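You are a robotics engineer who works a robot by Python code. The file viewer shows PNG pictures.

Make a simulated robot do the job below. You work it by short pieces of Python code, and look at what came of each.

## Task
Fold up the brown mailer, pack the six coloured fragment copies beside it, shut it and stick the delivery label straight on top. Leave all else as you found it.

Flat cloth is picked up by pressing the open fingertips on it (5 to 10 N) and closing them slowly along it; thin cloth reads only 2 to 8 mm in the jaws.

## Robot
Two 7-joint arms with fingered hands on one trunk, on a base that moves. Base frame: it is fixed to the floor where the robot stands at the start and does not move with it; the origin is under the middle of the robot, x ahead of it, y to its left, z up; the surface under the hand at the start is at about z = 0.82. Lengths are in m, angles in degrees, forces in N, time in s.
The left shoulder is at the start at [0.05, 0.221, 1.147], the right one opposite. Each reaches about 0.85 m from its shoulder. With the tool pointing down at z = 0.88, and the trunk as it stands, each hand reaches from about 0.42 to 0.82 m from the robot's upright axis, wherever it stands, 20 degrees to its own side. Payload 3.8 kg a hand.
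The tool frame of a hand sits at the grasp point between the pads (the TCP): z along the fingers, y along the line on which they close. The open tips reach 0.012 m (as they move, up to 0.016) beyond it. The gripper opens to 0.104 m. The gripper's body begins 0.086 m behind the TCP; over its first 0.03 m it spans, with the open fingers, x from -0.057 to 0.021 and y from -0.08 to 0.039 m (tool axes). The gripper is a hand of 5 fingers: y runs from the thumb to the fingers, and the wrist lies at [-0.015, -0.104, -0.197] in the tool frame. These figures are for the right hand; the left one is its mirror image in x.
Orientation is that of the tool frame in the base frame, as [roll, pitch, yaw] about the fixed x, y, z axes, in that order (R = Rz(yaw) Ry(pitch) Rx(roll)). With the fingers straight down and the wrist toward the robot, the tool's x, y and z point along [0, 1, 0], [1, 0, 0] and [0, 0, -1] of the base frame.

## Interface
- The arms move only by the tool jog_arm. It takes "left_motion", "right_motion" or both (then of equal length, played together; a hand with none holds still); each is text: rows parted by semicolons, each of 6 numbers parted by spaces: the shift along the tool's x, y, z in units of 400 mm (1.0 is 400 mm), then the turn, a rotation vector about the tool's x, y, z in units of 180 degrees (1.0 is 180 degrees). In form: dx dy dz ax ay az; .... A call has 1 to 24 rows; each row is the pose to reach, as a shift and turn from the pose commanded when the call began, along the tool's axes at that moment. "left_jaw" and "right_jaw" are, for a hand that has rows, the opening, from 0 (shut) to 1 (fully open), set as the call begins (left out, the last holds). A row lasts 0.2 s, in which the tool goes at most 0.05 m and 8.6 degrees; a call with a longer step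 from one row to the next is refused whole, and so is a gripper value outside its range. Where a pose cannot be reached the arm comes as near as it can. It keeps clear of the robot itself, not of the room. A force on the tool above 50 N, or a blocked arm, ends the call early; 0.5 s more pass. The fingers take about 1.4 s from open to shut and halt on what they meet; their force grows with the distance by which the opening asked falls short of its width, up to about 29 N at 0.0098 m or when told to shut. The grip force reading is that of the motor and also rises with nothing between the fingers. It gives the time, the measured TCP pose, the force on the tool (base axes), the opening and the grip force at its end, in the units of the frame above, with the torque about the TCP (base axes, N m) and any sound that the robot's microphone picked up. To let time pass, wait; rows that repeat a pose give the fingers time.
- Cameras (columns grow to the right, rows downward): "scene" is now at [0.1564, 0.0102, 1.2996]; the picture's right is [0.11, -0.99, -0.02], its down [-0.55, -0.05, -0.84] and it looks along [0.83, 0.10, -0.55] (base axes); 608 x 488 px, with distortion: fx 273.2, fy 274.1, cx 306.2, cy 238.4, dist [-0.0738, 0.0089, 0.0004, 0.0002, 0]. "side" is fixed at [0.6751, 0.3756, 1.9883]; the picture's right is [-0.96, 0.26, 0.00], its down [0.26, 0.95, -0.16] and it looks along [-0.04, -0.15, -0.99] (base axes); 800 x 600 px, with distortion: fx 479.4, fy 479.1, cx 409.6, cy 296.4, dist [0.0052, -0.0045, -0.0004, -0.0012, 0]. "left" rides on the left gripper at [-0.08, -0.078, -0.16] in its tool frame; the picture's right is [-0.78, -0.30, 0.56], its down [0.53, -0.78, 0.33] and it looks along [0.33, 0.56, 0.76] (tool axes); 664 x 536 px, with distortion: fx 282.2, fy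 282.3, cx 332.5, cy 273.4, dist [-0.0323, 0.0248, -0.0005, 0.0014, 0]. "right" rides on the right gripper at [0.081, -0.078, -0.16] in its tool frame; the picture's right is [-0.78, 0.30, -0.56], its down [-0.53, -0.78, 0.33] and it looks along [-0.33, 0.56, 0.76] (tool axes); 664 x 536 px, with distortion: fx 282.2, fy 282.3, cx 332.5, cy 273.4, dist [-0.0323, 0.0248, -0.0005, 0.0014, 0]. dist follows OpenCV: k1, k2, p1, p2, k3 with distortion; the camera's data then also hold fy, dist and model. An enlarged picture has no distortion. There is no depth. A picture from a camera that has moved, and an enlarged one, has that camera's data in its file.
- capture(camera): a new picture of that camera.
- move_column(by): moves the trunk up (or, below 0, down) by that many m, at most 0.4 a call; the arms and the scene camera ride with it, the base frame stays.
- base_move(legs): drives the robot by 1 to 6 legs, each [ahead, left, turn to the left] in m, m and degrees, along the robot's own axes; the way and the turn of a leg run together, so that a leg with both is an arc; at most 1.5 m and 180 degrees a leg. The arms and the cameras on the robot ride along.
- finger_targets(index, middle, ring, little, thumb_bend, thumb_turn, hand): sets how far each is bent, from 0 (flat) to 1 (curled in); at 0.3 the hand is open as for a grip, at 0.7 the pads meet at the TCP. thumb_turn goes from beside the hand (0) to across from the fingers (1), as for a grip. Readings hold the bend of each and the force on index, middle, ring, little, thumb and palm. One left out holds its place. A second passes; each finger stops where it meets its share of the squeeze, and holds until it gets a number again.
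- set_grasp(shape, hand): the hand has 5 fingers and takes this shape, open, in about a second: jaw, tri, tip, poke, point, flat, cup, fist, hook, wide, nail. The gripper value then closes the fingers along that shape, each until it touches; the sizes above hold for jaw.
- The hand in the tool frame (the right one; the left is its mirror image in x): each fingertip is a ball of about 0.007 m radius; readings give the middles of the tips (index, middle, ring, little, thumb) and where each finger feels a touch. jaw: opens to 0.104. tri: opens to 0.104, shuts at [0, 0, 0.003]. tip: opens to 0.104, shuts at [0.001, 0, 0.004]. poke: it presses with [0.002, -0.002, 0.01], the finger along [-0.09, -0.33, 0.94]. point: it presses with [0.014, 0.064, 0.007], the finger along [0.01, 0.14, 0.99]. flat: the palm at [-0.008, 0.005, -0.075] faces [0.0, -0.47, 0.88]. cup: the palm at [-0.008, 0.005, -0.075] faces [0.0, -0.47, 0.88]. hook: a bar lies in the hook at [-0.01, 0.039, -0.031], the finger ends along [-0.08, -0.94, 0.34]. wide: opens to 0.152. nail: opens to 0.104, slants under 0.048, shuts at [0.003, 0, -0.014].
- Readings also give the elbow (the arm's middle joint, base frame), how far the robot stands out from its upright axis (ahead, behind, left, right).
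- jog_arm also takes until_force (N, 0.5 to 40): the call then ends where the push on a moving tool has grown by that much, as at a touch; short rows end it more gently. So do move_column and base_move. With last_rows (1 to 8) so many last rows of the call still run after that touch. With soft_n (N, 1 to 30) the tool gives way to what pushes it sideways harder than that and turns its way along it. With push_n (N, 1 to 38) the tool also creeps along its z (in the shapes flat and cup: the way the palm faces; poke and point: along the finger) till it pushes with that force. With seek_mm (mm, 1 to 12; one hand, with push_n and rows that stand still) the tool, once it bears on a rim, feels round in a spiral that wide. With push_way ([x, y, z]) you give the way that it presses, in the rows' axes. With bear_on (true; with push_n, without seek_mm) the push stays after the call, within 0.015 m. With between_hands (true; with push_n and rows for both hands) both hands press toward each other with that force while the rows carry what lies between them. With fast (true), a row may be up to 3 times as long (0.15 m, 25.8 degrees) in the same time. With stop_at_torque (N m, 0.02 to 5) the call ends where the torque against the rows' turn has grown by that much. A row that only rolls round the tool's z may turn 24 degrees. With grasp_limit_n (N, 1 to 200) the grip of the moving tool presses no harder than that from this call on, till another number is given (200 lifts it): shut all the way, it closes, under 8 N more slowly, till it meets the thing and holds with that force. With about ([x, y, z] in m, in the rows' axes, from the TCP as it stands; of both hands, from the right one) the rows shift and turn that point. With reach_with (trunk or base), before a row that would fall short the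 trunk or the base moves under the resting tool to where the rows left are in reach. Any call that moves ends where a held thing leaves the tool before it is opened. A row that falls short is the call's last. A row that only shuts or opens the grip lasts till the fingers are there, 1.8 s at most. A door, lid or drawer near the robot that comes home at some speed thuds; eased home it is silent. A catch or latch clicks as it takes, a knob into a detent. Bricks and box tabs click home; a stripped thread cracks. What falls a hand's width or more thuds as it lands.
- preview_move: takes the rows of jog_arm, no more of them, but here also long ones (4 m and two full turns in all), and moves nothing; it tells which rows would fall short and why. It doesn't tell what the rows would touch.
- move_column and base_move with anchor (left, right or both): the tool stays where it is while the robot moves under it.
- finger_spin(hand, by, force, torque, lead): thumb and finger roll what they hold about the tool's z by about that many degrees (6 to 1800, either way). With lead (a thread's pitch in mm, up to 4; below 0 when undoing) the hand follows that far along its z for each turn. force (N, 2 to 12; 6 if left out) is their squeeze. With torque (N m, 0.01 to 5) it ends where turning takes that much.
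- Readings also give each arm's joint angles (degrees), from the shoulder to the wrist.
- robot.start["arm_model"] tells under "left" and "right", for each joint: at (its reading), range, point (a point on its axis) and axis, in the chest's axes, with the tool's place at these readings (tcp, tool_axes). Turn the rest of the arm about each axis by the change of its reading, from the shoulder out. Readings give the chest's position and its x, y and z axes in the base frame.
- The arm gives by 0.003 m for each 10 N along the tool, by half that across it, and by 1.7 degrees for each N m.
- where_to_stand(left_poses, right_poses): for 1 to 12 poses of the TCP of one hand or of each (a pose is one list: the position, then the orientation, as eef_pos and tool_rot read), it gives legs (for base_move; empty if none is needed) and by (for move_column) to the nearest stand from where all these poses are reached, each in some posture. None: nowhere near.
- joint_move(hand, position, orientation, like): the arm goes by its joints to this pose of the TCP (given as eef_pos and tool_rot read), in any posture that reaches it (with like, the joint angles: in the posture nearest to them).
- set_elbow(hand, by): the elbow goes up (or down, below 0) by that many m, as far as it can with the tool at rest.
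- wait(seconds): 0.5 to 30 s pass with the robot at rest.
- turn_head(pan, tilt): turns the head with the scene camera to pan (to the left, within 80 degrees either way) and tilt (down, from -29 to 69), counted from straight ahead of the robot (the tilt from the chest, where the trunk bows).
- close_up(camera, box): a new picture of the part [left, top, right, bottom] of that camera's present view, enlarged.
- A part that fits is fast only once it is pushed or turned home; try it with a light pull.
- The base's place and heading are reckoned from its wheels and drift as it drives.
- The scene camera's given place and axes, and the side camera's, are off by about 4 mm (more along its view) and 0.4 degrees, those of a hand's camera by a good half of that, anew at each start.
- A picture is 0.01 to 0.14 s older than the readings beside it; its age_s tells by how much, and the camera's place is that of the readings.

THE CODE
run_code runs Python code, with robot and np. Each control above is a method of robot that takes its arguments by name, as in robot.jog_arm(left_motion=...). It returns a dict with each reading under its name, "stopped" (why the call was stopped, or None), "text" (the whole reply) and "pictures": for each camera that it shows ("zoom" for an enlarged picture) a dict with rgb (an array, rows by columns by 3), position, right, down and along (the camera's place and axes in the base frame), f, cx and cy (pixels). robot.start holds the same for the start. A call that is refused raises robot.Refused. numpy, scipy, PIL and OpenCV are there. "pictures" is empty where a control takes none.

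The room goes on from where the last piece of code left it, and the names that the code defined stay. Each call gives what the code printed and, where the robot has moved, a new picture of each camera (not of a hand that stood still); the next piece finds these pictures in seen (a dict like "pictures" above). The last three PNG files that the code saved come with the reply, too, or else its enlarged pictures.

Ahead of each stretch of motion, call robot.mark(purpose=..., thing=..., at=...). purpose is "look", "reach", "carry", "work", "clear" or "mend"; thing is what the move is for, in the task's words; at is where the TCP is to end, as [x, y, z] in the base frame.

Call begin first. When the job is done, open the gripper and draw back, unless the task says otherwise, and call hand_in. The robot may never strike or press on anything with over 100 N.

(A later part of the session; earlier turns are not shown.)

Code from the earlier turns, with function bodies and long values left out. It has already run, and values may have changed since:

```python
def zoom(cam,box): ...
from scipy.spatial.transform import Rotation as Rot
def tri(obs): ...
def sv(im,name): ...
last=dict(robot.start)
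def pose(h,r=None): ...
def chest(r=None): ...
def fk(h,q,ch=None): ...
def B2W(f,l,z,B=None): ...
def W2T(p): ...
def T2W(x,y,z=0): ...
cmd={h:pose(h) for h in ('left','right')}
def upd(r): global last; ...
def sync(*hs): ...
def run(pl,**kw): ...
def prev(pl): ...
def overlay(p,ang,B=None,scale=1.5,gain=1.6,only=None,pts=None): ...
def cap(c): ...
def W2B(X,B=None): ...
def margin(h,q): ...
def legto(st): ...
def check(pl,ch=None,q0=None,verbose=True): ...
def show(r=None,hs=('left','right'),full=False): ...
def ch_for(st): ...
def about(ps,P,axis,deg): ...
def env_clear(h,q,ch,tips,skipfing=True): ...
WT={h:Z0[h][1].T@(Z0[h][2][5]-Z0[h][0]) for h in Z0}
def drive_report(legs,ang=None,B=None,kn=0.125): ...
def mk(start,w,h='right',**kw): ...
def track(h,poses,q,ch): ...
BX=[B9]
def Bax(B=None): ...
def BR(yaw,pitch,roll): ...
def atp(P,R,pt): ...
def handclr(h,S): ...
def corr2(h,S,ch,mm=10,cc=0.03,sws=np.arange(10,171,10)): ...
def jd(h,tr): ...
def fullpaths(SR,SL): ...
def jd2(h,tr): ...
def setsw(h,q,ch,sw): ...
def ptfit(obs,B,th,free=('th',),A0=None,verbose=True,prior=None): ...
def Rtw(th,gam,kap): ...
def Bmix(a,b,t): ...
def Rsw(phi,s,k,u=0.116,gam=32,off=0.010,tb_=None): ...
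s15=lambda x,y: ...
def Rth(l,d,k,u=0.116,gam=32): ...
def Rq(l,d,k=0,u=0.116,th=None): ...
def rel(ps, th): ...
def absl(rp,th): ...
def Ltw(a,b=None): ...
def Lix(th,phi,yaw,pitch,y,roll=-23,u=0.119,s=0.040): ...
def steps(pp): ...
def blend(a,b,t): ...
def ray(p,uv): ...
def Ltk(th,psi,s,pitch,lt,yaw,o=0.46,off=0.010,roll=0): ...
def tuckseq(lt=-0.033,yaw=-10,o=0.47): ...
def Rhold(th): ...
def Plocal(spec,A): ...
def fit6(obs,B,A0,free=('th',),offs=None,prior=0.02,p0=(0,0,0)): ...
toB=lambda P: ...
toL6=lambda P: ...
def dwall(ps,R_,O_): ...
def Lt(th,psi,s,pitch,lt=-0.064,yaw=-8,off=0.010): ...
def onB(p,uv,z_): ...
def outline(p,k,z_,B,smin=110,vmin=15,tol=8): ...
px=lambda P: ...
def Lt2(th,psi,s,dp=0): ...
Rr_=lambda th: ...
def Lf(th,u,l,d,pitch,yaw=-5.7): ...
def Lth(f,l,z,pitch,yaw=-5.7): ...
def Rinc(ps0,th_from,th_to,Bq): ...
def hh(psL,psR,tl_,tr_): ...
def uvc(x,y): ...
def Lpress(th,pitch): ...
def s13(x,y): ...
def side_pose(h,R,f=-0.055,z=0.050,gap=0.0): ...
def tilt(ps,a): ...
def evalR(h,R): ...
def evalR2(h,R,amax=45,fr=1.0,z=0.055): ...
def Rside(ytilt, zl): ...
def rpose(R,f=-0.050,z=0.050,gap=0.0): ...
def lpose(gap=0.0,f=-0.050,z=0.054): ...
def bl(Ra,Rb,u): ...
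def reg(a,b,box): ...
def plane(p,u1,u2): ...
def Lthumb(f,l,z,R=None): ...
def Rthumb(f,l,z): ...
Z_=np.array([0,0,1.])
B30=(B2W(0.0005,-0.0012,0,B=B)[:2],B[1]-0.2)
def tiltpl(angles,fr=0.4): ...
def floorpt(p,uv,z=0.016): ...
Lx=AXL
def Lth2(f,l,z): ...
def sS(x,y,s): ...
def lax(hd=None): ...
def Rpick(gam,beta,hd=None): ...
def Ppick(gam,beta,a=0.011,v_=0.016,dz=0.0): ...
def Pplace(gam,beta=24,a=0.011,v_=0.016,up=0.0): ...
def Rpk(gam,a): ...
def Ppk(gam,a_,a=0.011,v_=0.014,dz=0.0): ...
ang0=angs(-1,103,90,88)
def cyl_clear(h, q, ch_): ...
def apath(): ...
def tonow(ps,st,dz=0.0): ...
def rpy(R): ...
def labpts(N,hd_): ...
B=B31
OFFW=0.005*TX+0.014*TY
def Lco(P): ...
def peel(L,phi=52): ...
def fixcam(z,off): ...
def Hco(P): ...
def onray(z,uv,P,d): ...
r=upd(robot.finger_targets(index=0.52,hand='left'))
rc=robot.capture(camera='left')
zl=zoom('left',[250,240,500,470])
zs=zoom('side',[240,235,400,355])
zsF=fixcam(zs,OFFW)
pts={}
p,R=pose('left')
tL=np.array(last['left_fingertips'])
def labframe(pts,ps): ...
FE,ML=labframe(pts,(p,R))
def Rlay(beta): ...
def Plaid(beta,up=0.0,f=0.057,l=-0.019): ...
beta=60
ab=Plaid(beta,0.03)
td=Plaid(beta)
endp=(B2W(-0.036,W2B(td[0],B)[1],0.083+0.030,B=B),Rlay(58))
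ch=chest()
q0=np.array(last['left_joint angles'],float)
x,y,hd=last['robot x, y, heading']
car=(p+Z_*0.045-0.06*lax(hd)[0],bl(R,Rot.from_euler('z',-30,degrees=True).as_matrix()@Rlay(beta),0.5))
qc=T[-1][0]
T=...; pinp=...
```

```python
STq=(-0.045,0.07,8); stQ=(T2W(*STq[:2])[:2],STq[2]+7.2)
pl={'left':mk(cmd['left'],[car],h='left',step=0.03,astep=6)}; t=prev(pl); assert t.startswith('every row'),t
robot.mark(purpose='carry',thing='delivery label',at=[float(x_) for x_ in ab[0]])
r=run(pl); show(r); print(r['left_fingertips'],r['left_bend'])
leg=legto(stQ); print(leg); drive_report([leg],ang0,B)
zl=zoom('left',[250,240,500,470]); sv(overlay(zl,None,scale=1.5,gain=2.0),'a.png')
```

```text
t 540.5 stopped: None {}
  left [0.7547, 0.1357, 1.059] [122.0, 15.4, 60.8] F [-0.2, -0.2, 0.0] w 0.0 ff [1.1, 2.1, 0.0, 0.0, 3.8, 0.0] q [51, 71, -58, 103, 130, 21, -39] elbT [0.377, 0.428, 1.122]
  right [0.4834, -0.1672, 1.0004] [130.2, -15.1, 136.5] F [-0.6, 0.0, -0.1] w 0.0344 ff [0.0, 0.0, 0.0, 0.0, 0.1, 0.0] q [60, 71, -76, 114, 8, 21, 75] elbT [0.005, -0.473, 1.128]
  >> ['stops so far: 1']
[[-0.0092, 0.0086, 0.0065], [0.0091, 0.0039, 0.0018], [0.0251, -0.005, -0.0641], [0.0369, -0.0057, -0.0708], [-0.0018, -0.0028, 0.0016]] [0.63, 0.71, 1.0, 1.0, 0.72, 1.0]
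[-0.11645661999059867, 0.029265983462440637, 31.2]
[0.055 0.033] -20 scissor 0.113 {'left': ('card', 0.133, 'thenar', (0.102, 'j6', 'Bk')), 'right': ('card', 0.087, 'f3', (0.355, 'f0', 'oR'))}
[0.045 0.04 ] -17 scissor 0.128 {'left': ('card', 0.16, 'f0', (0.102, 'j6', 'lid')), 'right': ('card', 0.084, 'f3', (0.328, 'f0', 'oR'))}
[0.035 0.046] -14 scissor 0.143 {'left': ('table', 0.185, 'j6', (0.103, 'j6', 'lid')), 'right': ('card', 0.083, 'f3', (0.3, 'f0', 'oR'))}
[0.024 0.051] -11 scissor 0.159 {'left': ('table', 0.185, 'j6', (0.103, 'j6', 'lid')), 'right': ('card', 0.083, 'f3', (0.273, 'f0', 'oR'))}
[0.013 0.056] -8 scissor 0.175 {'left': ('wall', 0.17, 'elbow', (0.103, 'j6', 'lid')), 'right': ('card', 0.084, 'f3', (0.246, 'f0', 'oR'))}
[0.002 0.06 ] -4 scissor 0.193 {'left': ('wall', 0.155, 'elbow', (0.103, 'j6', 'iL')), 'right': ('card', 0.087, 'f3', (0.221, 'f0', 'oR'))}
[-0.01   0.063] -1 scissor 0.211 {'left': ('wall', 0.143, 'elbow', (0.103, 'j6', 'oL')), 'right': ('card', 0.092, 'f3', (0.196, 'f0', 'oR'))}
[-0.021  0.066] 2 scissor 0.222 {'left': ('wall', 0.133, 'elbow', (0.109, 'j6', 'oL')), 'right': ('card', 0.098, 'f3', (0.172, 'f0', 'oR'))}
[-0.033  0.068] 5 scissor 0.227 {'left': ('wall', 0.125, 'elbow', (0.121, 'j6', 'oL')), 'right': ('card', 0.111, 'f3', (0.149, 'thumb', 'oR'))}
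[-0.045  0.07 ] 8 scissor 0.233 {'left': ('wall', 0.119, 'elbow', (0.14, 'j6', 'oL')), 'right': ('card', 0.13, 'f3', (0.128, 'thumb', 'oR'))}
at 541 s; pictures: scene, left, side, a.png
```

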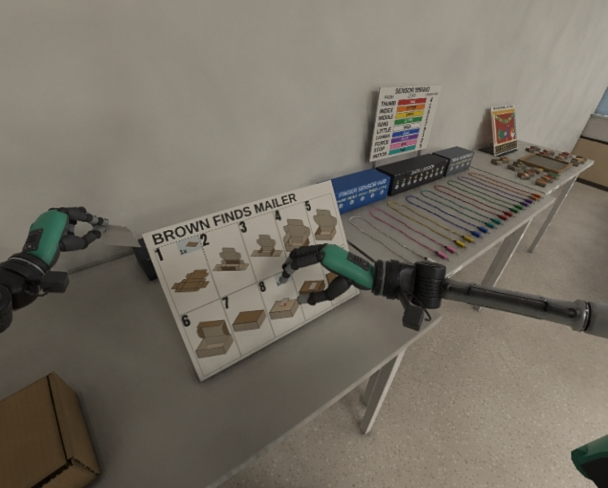

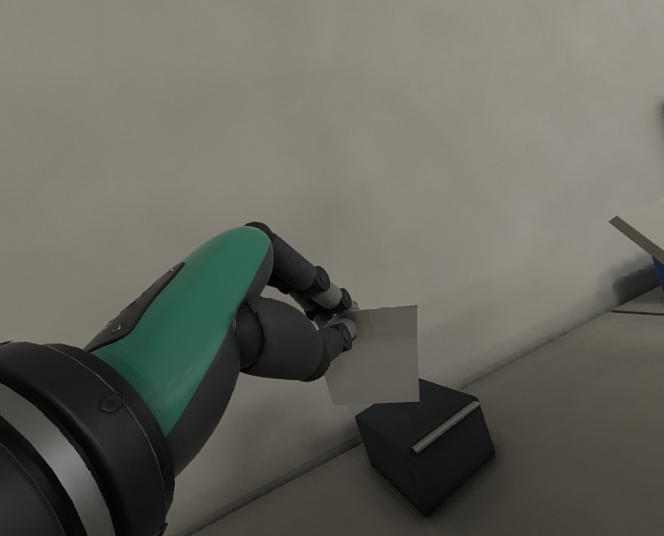

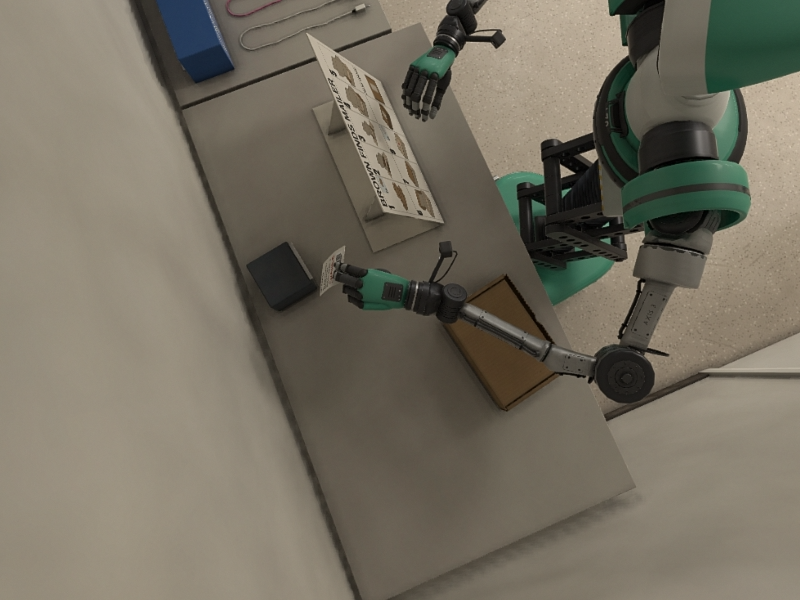

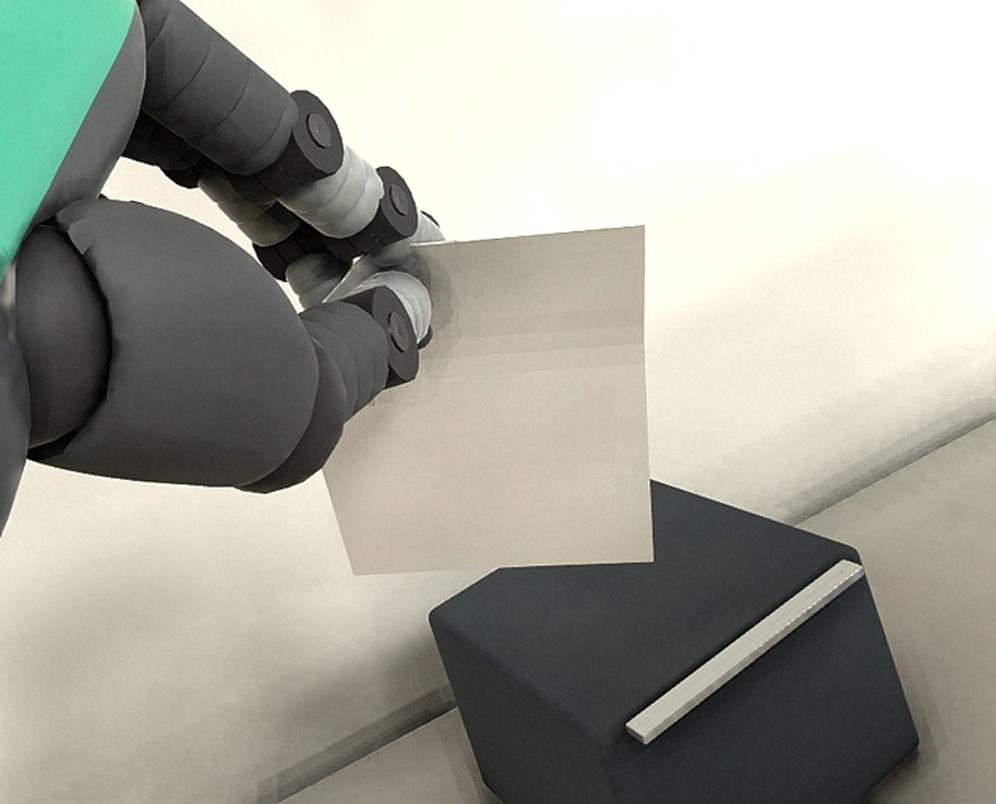

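```python
r=upd(robot.base_move(legs=[leg])); sync(); show(r); print(r['left_fingertips'],r['left_bend'],r.get('left_touch'))
x,y,hd=last['robot x, y, heading']; print(np.round(W2T(np.array([x,y,0])),3),hd-7.2)
B=B30; BX[0]=B30
pR=zoom('right',[150,240,430,500]); sv(overlay(pR,ang0,B,scale=1.5,gain=1.8,only=('F','lid','oR','oL','base')),'a.png')
zl=zoom('left',[250,240,500,470]); sv(overlay(zl,None,scale=1.5,gain=2.0),'b.png')
zs=zoom('side',[420,260,660,480]); sv(overlay(zs,None,scale=1.4,gain=1.6),'c.png')
```

```text
t 542.9 stopped: None {}
  left [0.4808, 0.5182, 1.0582] [122.1, 15.3, 93.0] F [-0.3, 0.2, 0.5] w 0.0 ff [1.1, 2.1, 0.0, 0.0, 4.0, 0.0] q [51, 71, -58, 103, 130, 21, -39] elbT [0.009, 0.572, 1.119]
  right [0.4121, 0.1208, 1.0007] [130.2, -15.1, 168.8] F [-0.2, 0.1, -0.7] w 0.0344 ff [0.0, 0.0, 0.1, 0.0, 0.0, 0.0] q [60, 71, -76, 114, 8, 21, 75] elbT [0.17, -0.387, 1.127]
  >> ['stops so far: 1']
[[-0.0092, 0.0086, 0.0065], [0.0091, 0.0039, 0.0018], [0.0251, -0.005, -0.0641], [0.0369, -0.0057, -0.0708], [-0.0018, -0.0028, 0.0016]] [0.63, 0.71, 1.0, 1.0, 0.72, 1.0] [[-0.0067, 0.0066, -0.0062], [0.0064, -0.0002, 0.0042], None, None, [0.0013, 0.0017, 0.0008]]
[-0.049  0.074  0.   ] 8.900000000000002
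at 543 s; pictures: scene, right, left, side, a.png, b.png, c.png
```

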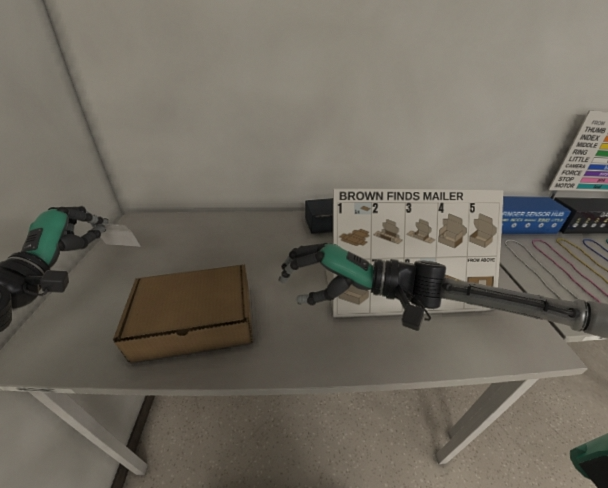

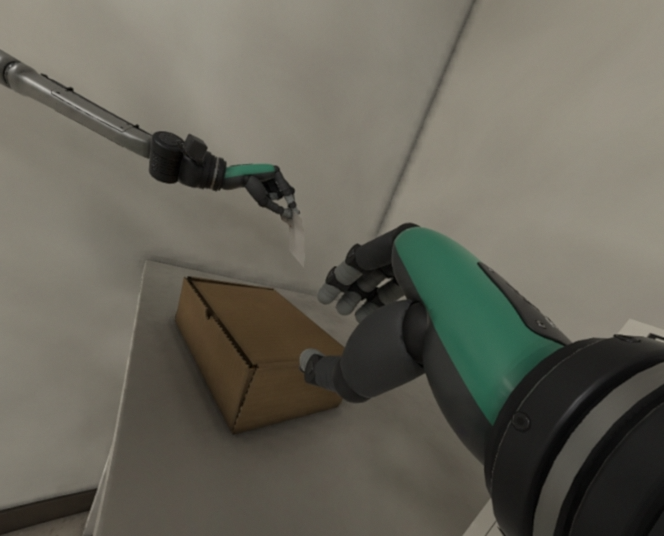

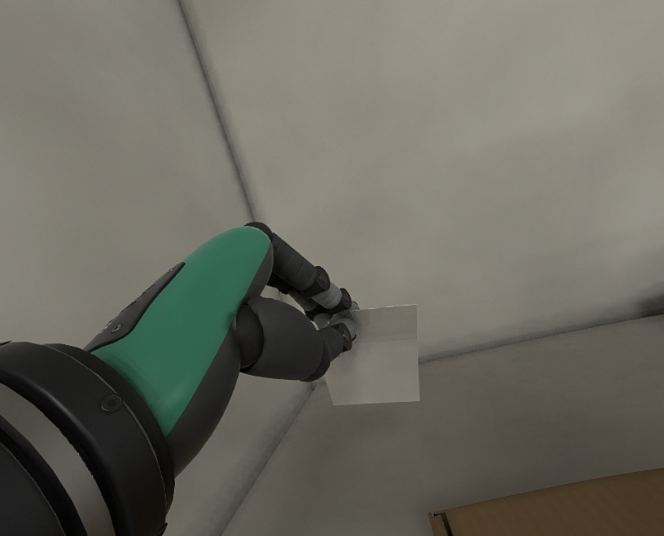

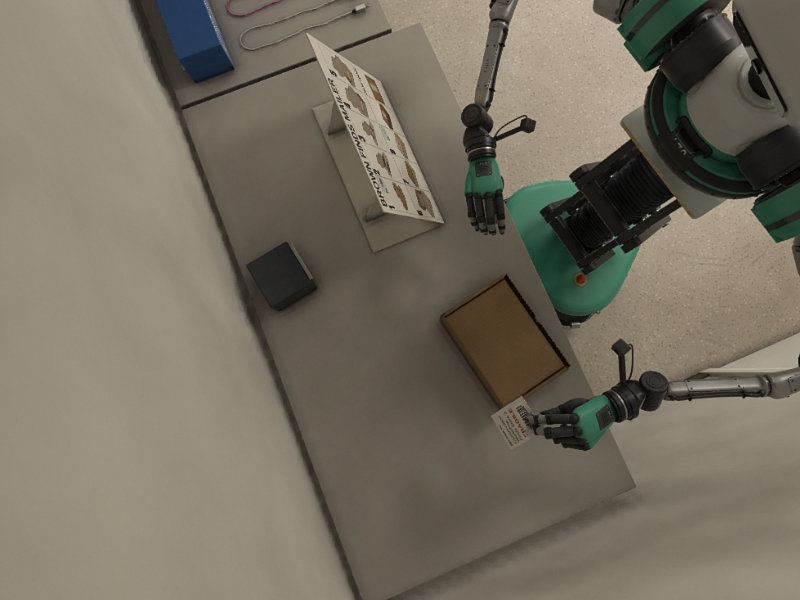

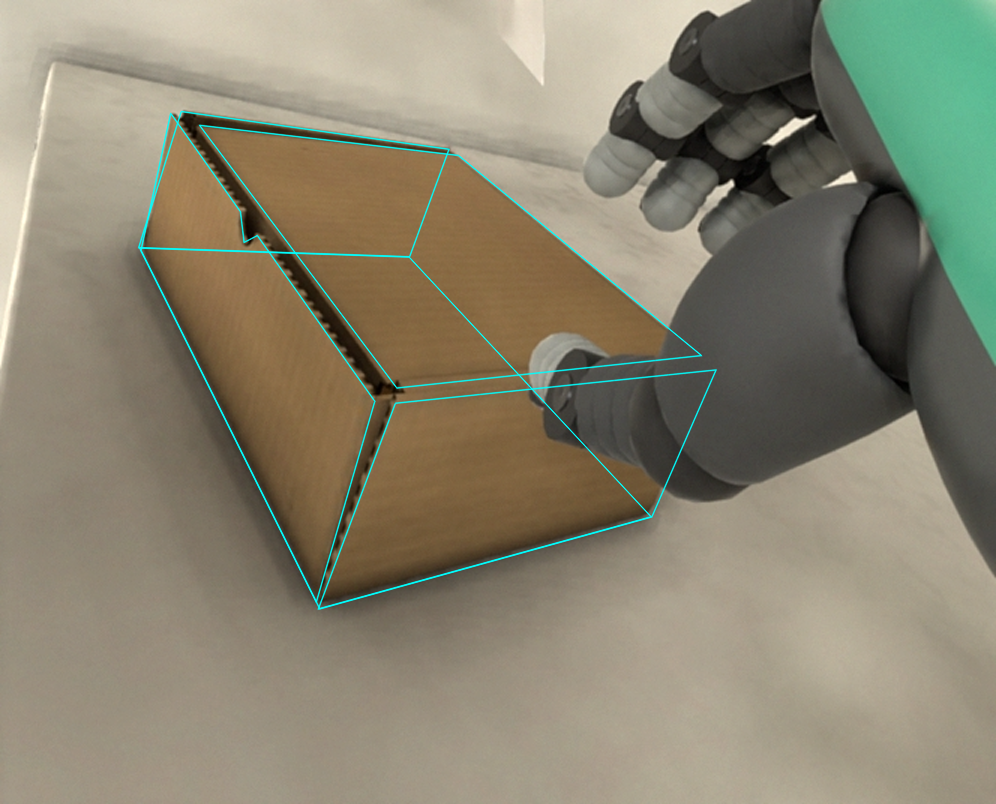

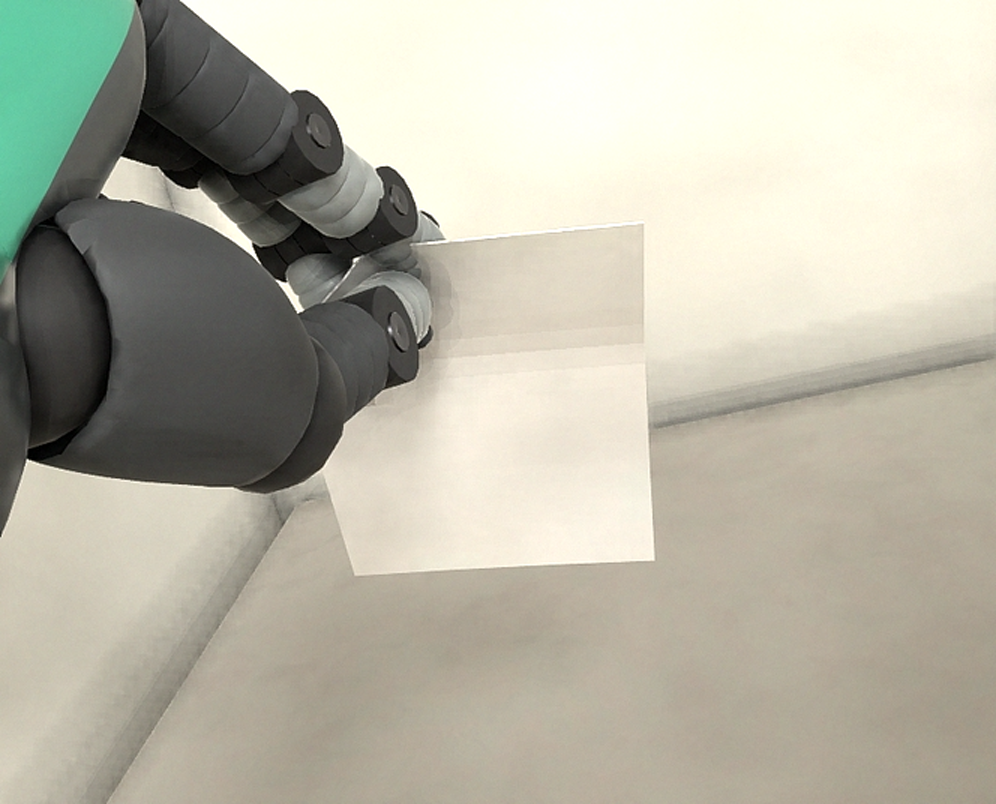

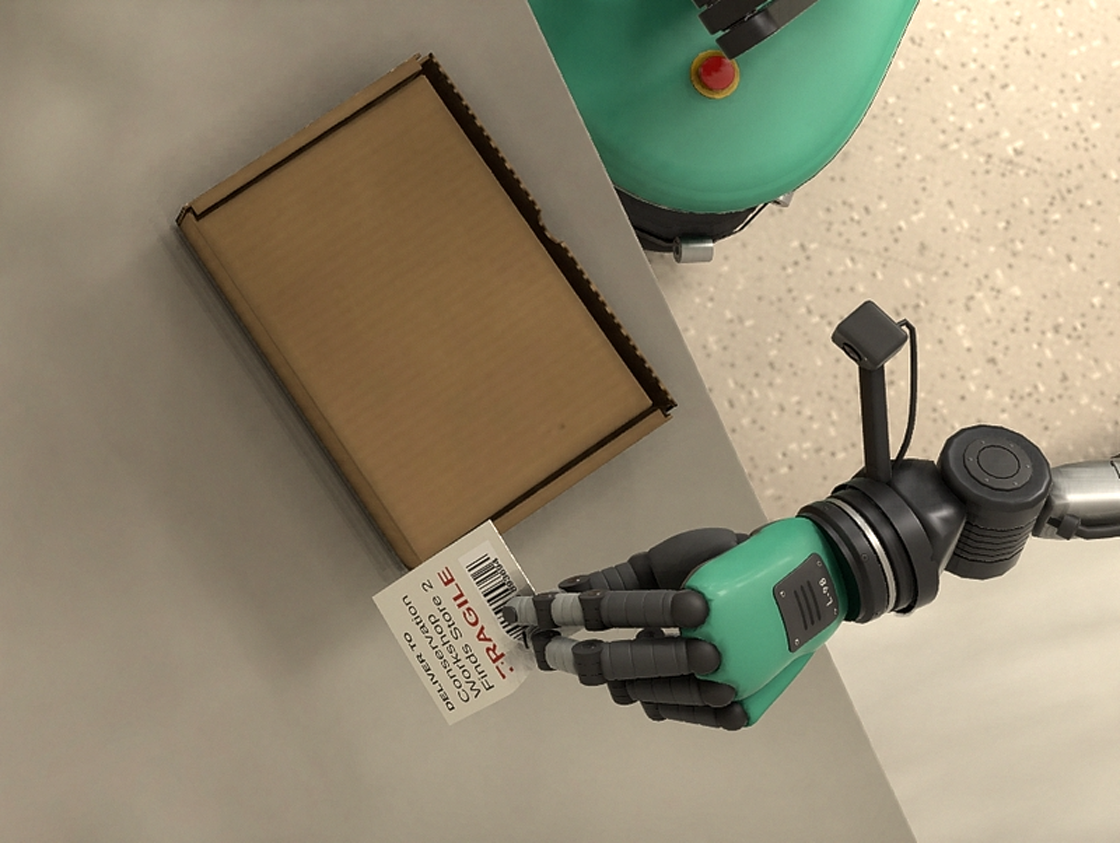

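```python
s14=lambda x,y:sS(x,y,1.4)
obs=[(zs,s14(423,74),('b',-0.079,-0.1175,0.082)),(zs,s14(652,405),('b',-0.079,0.1175,0.082)),(zs,s14(417,56),('b',-0.085,-0.1295,0.084)),(zs,s14(186,204),('b',0.085,-0.1295,0.084)),(zs,s14(671,417),('b',-0.085,0.1295,0.084))]
Bs,_=ptfit(obs,B,0,free=())
obs=[(pR,s15(320,607),('b',-0.085,-0.130,0)),(pR,s15(651,514),('b',0.085,-0.130,0)),(pR,s15(142,247),('b',-0.086,0.129,0)),(pR,s15(392,398),('b',-0.085,-0.1295,0.083)),(pR,s15(455,154),('b',0.086,0.1175,0.0845))]
Br,_=ptfit(obs,B,0,free=())
SO=np.r_[Bs[0]-Br[0],0]; print(SO,Bs[1]-Br[1])
B32=(Br[0],(Br[1]+Bs[1])/2); BX[0]=B32; B=B32
zsF=fixcam(zs,SO); pts={}
for nm,a,b in (('nearR',(644,223),(490,520)),('farR',(655,560),(372,597)),('farL',(355,575),(451,724))):
    X,e=tri([(zl,s15(*a)),(zsF,s14(*b))]); pts[nm]=X; print(nm,np.round(W2B(X,B)*1000,1),e)
print(np.linalg.norm(pts['farL']-pts['farR']),np.linalg.norm(pts['nearR']-pts['farR']))
FEo,MLo=FE,ML; FE,ML=labframe(pts,pose('left')); print(np.round(FE-FEo,4),np.degrees(Rot.from_matrix(MLo.T@ML).as_rotvec()))
print(np.round(Bax().T@pose('left')[1]@ML,3))
```

```text
[0.4487 0.3656] 17.66 {'th': 0.0, 'dR': 0.0, 'dL': 0.0, 'tk': 0.0} res mm [[-0.6, 0.8], [-0.8, 0.2], [1.5, -1.9], [-0.7, 0.9], [0.7, -0.0]]
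[0.4565 0.3602] 16.66 {'th': 0.0, 'dR': 0.0, 'dL': 0.0, 'tk': 0.0} res mm [[-0.5, -0.4], [-0.3, 0.9], [-2.3, -0.5], [1.6, -0.7], [3.0, -1.8]]
[-0.00773841  0.00548122  0.        ] 0.9969241002375
nearR [ 62.9  91.5 239.8] [0.0032, 0.0032]
farR [124.5 106.2 144.6] [0.0033, 0.0033]
farL [128.2 180.7 160.2] [0.0031, 0.0031]
0.07619398171297359 0.114325986361436
[-0.0056 -0.0013  0.0021] [ 0.60423648  1.74841642 -4.32629526]
[[ 0.539  0.049  0.841]
 [ 0.147  0.978 -0.151]
 [-0.829  0.205  0.52 ]]
at 543 s; pictures: none, as the robot has not moved
```

```python
beta=56; ab=Plaid(beta,0.024); tr=np.array(last['right_fingertips']); tL=np.array(last['left_fingertips'])
Rpin=BR(64,50,15)
def Rth(f,l,z,R=None): return atp(B2W(f,l,z,B=B),Rpin if R is None else R,tr[4])
hov=Rth(0.030,-0.125,0.128)
Lp=mk(cmd['left'],[(ab[0]+Z_*0.03+Lx*0.04,bl(cmd['left'][1],ab[1],0.85)),ab],h='left',step=0.028,astep=5)
Rp=mk(cmd['right'],[hov],h='right',n=len(Lp))
pl={'left':Lp,'right':Rp}; check(pl); t=prev(pl); assert t.startswith('every row'),t
print(np.round(W2B(hov[0]+tr@hov[1].T,B)*1000)); handclr('right',[dict(ps=hov,A=ang0,o=0.34)])
robot.mark(purpose='carry',thing='delivery label',at=[float(x_) for x_ in ab[0]])
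r=run(pl); show(r); print(r['left_fingertips'],r['left_bend'])
zl=zoom('left',[250,240,500,470]); sv(overlay(zl,None,scale=1.5,gain=2.0),'a.png')
zs=zoom('side',[430,268,580,412]); sv(overlay(zs,None,scale=1.4,gain=1.6),'b.png')
zr=zoom('right',[130,170,400,440]); sv(overlay(zr,None,scale=1.5,gain=1.8),'c.png')
```

```text
8 rows {'ik_left': (-0.0, 7, 0.0), 'lim_left': (22.706, 5), 'ik_right': (-0.0, 7, 0.0), 'lim_right': (31.967, 0), 'wall': (0.115, 1, 'left', 'elbow'), 'backwall': (0.393, 7, 'right', 'f3'), 'card': (0.028, 7, 'right', 'j6'), 'table': (0.119, 7, 'left', 'j6'), 'hands': (0.087, 7, 'f0', 'f0')} {'left': [43, 57, -66, 118, 130, 51, -47], 'right': [72, 33, -84, 70, 2, 30, 83]}
[[  47.  -99.  164.]
 [  62. -106.  161.]
 [  75. -115.  159.]
 [  87. -130.  165.]
 [  30. -125.  128.]]
   [0.558 0.193 0.968] wr [ 0.52 -0.02  1.01] {'env': (29, 'wrist')}
t 545.6 stopped: None {}
  left [0.4569, 0.3564, 1.0101] [117.7, 26.7, 94.3] F [-0.3, 0.3, -0.8] w 0.0 ff [1.2, 2.1, 0.0, 0.0, 3.9, 0.0] q [42, 57, -64, 118, 130, 50, -48] elbT [0.037, 0.544, 1.056]
  right [0.5315, 0.2592, 0.9668] [130.0, -14.9, 171.0] F [-0.5, 0.3, 1.1] w 0.0344 ff [0.1, 0.0, 0.1, 0.0, 0.0, 0.0] q [72, 33, -84, 70, 2, 30, 83] elbT [0.286, -0.237, 1.092]
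  >> ['stops so far: 1']
[[-0.0092, 0.0086, 0.0065], [0.0091, 0.0039, 0.0018], [0.0251, -0.005, -0.0641], [0.0369, -0.0057, -0.0708], [-0.002, -0.0023, 0.0]] [0.63, 0.71, 1.0, 1.0, 0.72, 1.0]
at 546 s; pictures: scene, right, left, side, a.png, b.png, c.png
```

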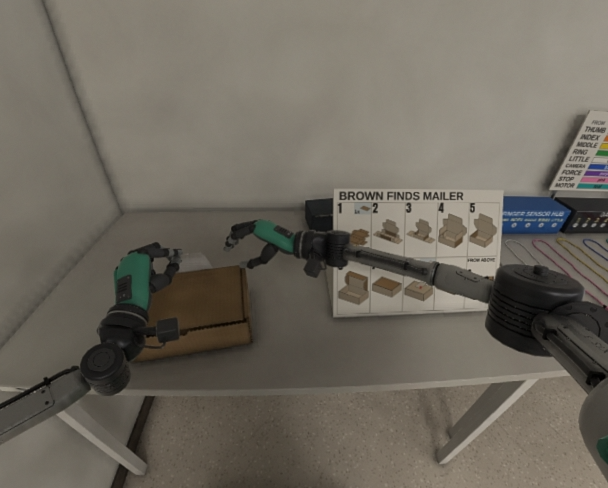

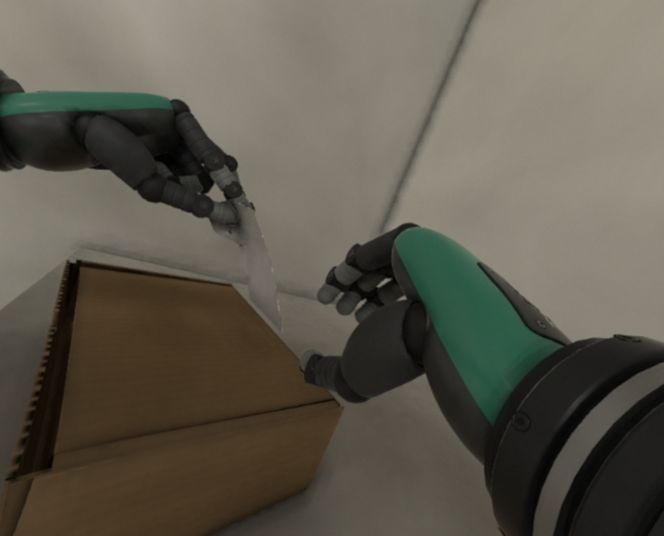

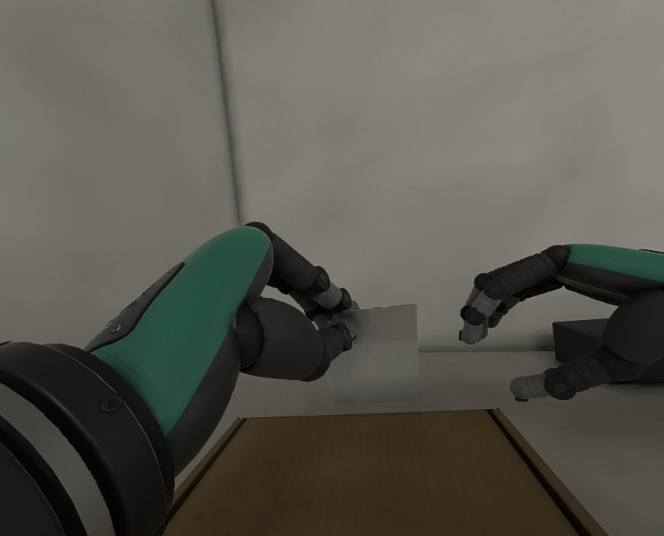

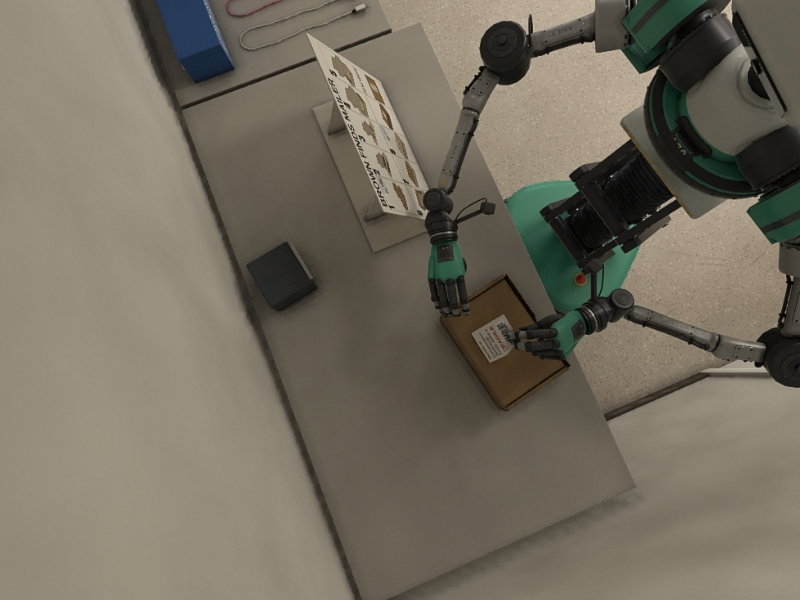

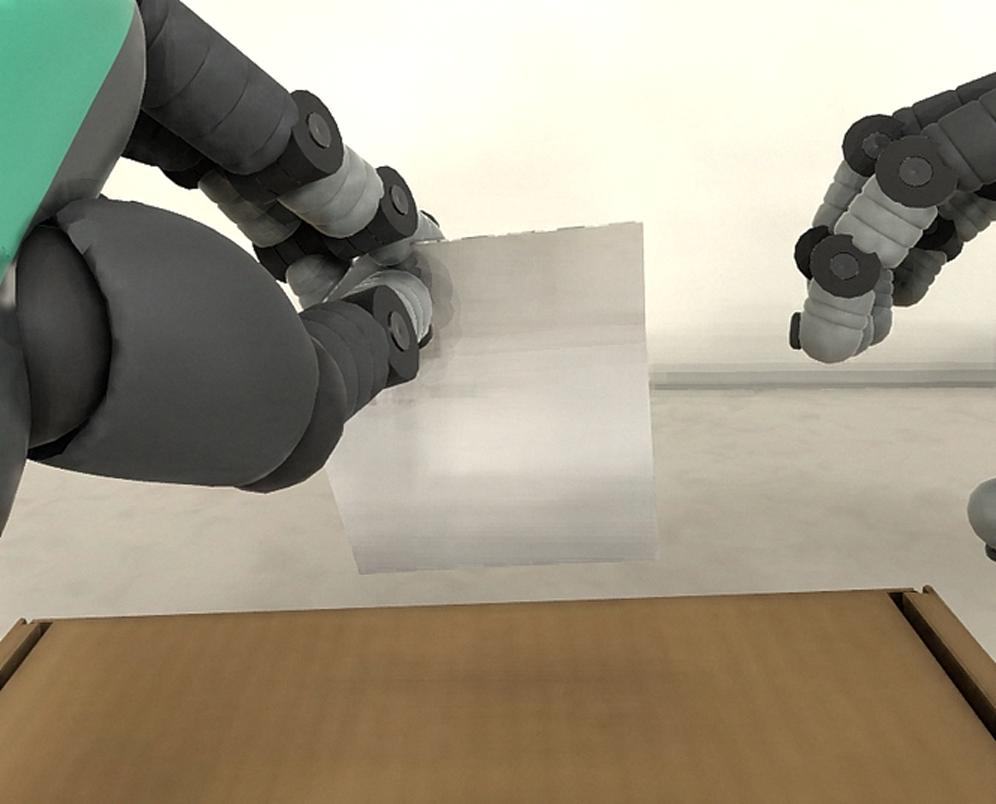

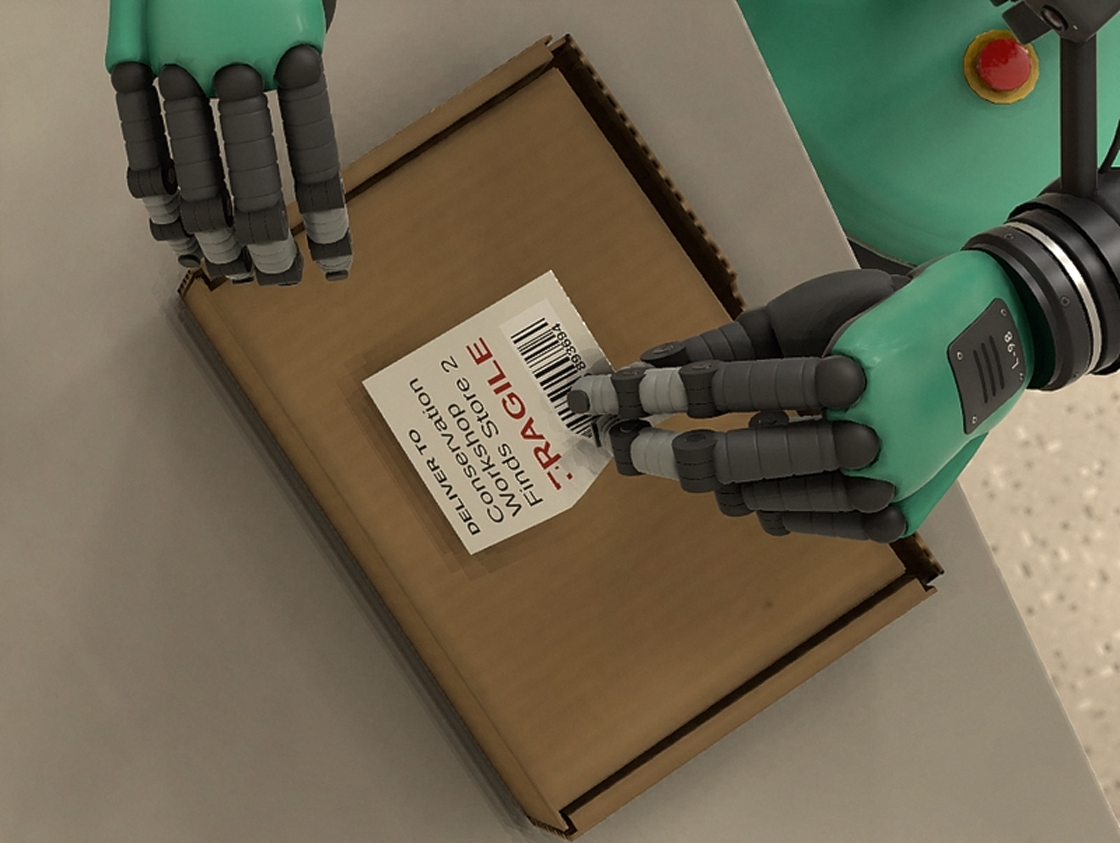

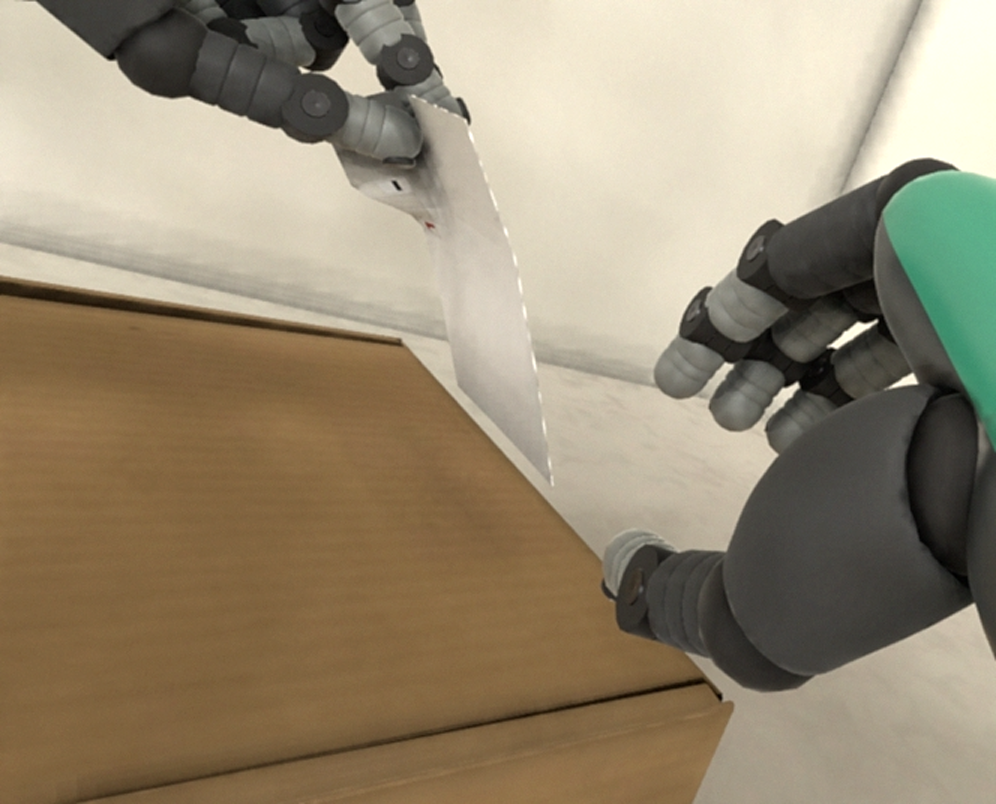

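```python
def boxfit(obs): return ptfit(obs,B,0,free=())[0]
Bl=boxfit([(zl,s15(48,624),('b',0.083,0.1175,0.0845)),(zl,s15(889,593),('b',0.083,-0.1175,0.0845))]+[(cap('left'),np.array([163.,533]),('b',-0.02,0.121,0.084))][:0])
Bs=boxfit([(zs,s14(558,66),('b',-0.079,-0.1175,0.082)),(zs,s14(904,571),('b',-0.079,0.1175,0.082)),(zs,s14(549,35),('b',-0.085,-0.1295,0.084)),(zs,s14(936,590),('b',-0.085,0.1295,0.084)),(zs,s14(575,835),('b',0.085,0.1295,0.084))])
def inbox(z,Bq):
    # camera expressed so that the box as this camera sees it coincides with B
    Q=Rot.from_euler('z',B[1]-Bq[1],degrees=True).as_matrix(); z=dict(z); o=np.r_[Bq[0],0]; o2=np.r_[B[0],0]
    z['position']=o2+Q@(np.array(z['position'])-o)
    for k in ('right','down','along'): z[k]=Q@np.array(z[k])
    return z
zsF=inbox(zs,Bs); pts={}
for nm,a,b,c in (('nearR',(642,222),(551,269),(413,96)),('farR',(658,559),(362,383),(553,487)),('farL',(359,574),(471,555),(458,385))):
    X,e=tri([(zl,s15(*a)),(zsF,s14(*b)),(zr,s15(*c))]); X2,e2=tri([(zl,s15(*a)),(zsF,s14(*b))]); pts[nm]=X; print(nm,np.round(W2B(X,B)*1000,1),e,np.round(W2B(X2,B)*1000,1))
d=Bax().T@(pts['farL']-pts['farR']); print('yaw',np.degrees(np.arctan2(-d[0],d[1])),'roll',np.degrees(np.arctan2(d[2],d[1])),np.linalg.norm(d))
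```

```text
[0.4541 0.3563] 16.85 {'th': 0.0, 'dR': 0.0, 'dL': 0.0, 'tk': 0.0} res mm [[0.4, 0.3], [-0.3, 0.2]]
[0.448  0.3653] 17.67 {'th': 0.0, 'dR': 0.0, 'dL': 0.0, 'tk': 0.0} res mm [[-1.1, 0.4], [0.3, 0.0], [1.0, -0.8], [0.6, -0.5], [-0.8, 0.8]]
nearR [-10.9 -53.5 201.3] [0.0033, 0.0066, 0.0068] [ -4.3 -55.2 201.9]
farR [ 57.9 -58.2 106.5] [0.0028, 0.0024, 0.0012] [ 58.6 -58.4 107. ]
farL [ 60.4  17.9 105.1] [0.0025, 0.0021, 0.001] [ 61.   17.7 105.4]
yaw -1.8660565910706297 roll -1.0156511539060182 0.07610857276604457
at 546 s; pictures: none, as the robot has not moved
```

```python
sync('left'); c0=cmd['left']; F_=Bax()[:,0]; Lx=Bax()[:,1]
Fc=(pts['farL']+pts['farR'])/2
c1=about(about(c0,Fc,Z_,1.8),Fc,F_,0.9); tgt=B2W(0.0565,-0.019,0.084,B=B)
c1=(c1[0]+(tgt-Fc),c1[1]); pin_t=np.array([0.003,0.001,0.002]); Pp=c1[0]+c1[1]@pin_t
Xp=W2B(Pp,B); h0=Xp[2]-0.084; X0=0.0565-Xp[0]; Lc=np.hypot(h0,X0); print(np.round(Xp*1000,1),Lc)
def lay(h,slack=0.002,dB=0):
    X=np.sqrt(Lc**2-h*h)-slack*min(1,(h0-h)/0.015); Rr=Rot.from_rotvec(-np.radians(dB)*Lx).as_matrix()@c1[1]
    return atp(B2W(0.0565-X,Xp[1],0.084+h,B=B),Rr,pin_t)
Lp=[(c1[0]+Z_*0.016,c1[1]),(c1[0]+Z_*0.007,c1[1]),(c1[0]+Z_*0.002,c1[1]),lay(h0-0.002),lay(h0-0.007,dB=1),lay(h0-0.014,dB=3)]
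print(steps([c0]+Lp)); t=prev({'left':Lp}); assert t.startswith('every row'),t
robot.mark(purpose='carry',thing='delivery label (far edge onto the lid)',at=[float(x_) for x_ in Lp[-1][0]])
r=run({'left':Lp}); show(r); print(r['left_fingertips'],r['left_bend'])
zl=zoom('left',[250,240,500,470]); sv(overlay(zl,None,scale=1.5,gain=2.0),'a.png')
zs=zoom('side',[430,268,580,412]); sv(overlay(zs,None,scale=1.4,gain=1.6),'b.png')
zr=zoom('right',[130,170,400,440]); sv(overlay(zr,None,scale=1.5,gain=1.8),'c.png')
```

```text
[ -1.1  -3.6 167.2] 0.10117966729264906
[(0.007, 2.0), (0.009, 0.0), (0.005, 0.0), (0.005, 0.0), (0.008, 1.0), (0.01, 2.0)]
t 547.3 stopped: None {}
  left [0.4395, 0.3503, 0.9757] [114.6, 25.0, 94.3] F [0.3, 0.1, 0.4] w 0.0 ff [1.1, 2.1, 0.1, 0.1, 3.7, 0.1] q [37, 55, -67, 115, 118, 55, -43] elbT [0.028, 0.534, 1.037]
  right [0.5315, 0.2593, 0.9669] [130.0, -14.9, 171.0] F [0.8, 0.0, 0.1] w 0.0344 ff [0.1, 0.0, 0.0, 0.0, 0.1, 0.1] q [72, 33, -84, 70, 2, 30, 83] elbT [0.286, -0.237, 1.092]
  >> ['stops so far: 1']
[[-0.0092, 0.0086, 0.0065], [0.0089, 0.0034, 0.0016], [0.0251, -0.005, -0.0641], [0.0369, -0.0057, -0.0708], [-0.002, -0.0023, 0.0]] [0.63, 0.71, 1.0, 1.0, 0.72, 1.0]
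at 547 s; pictures: scene, left, side, a.png, b.png, c.png
```

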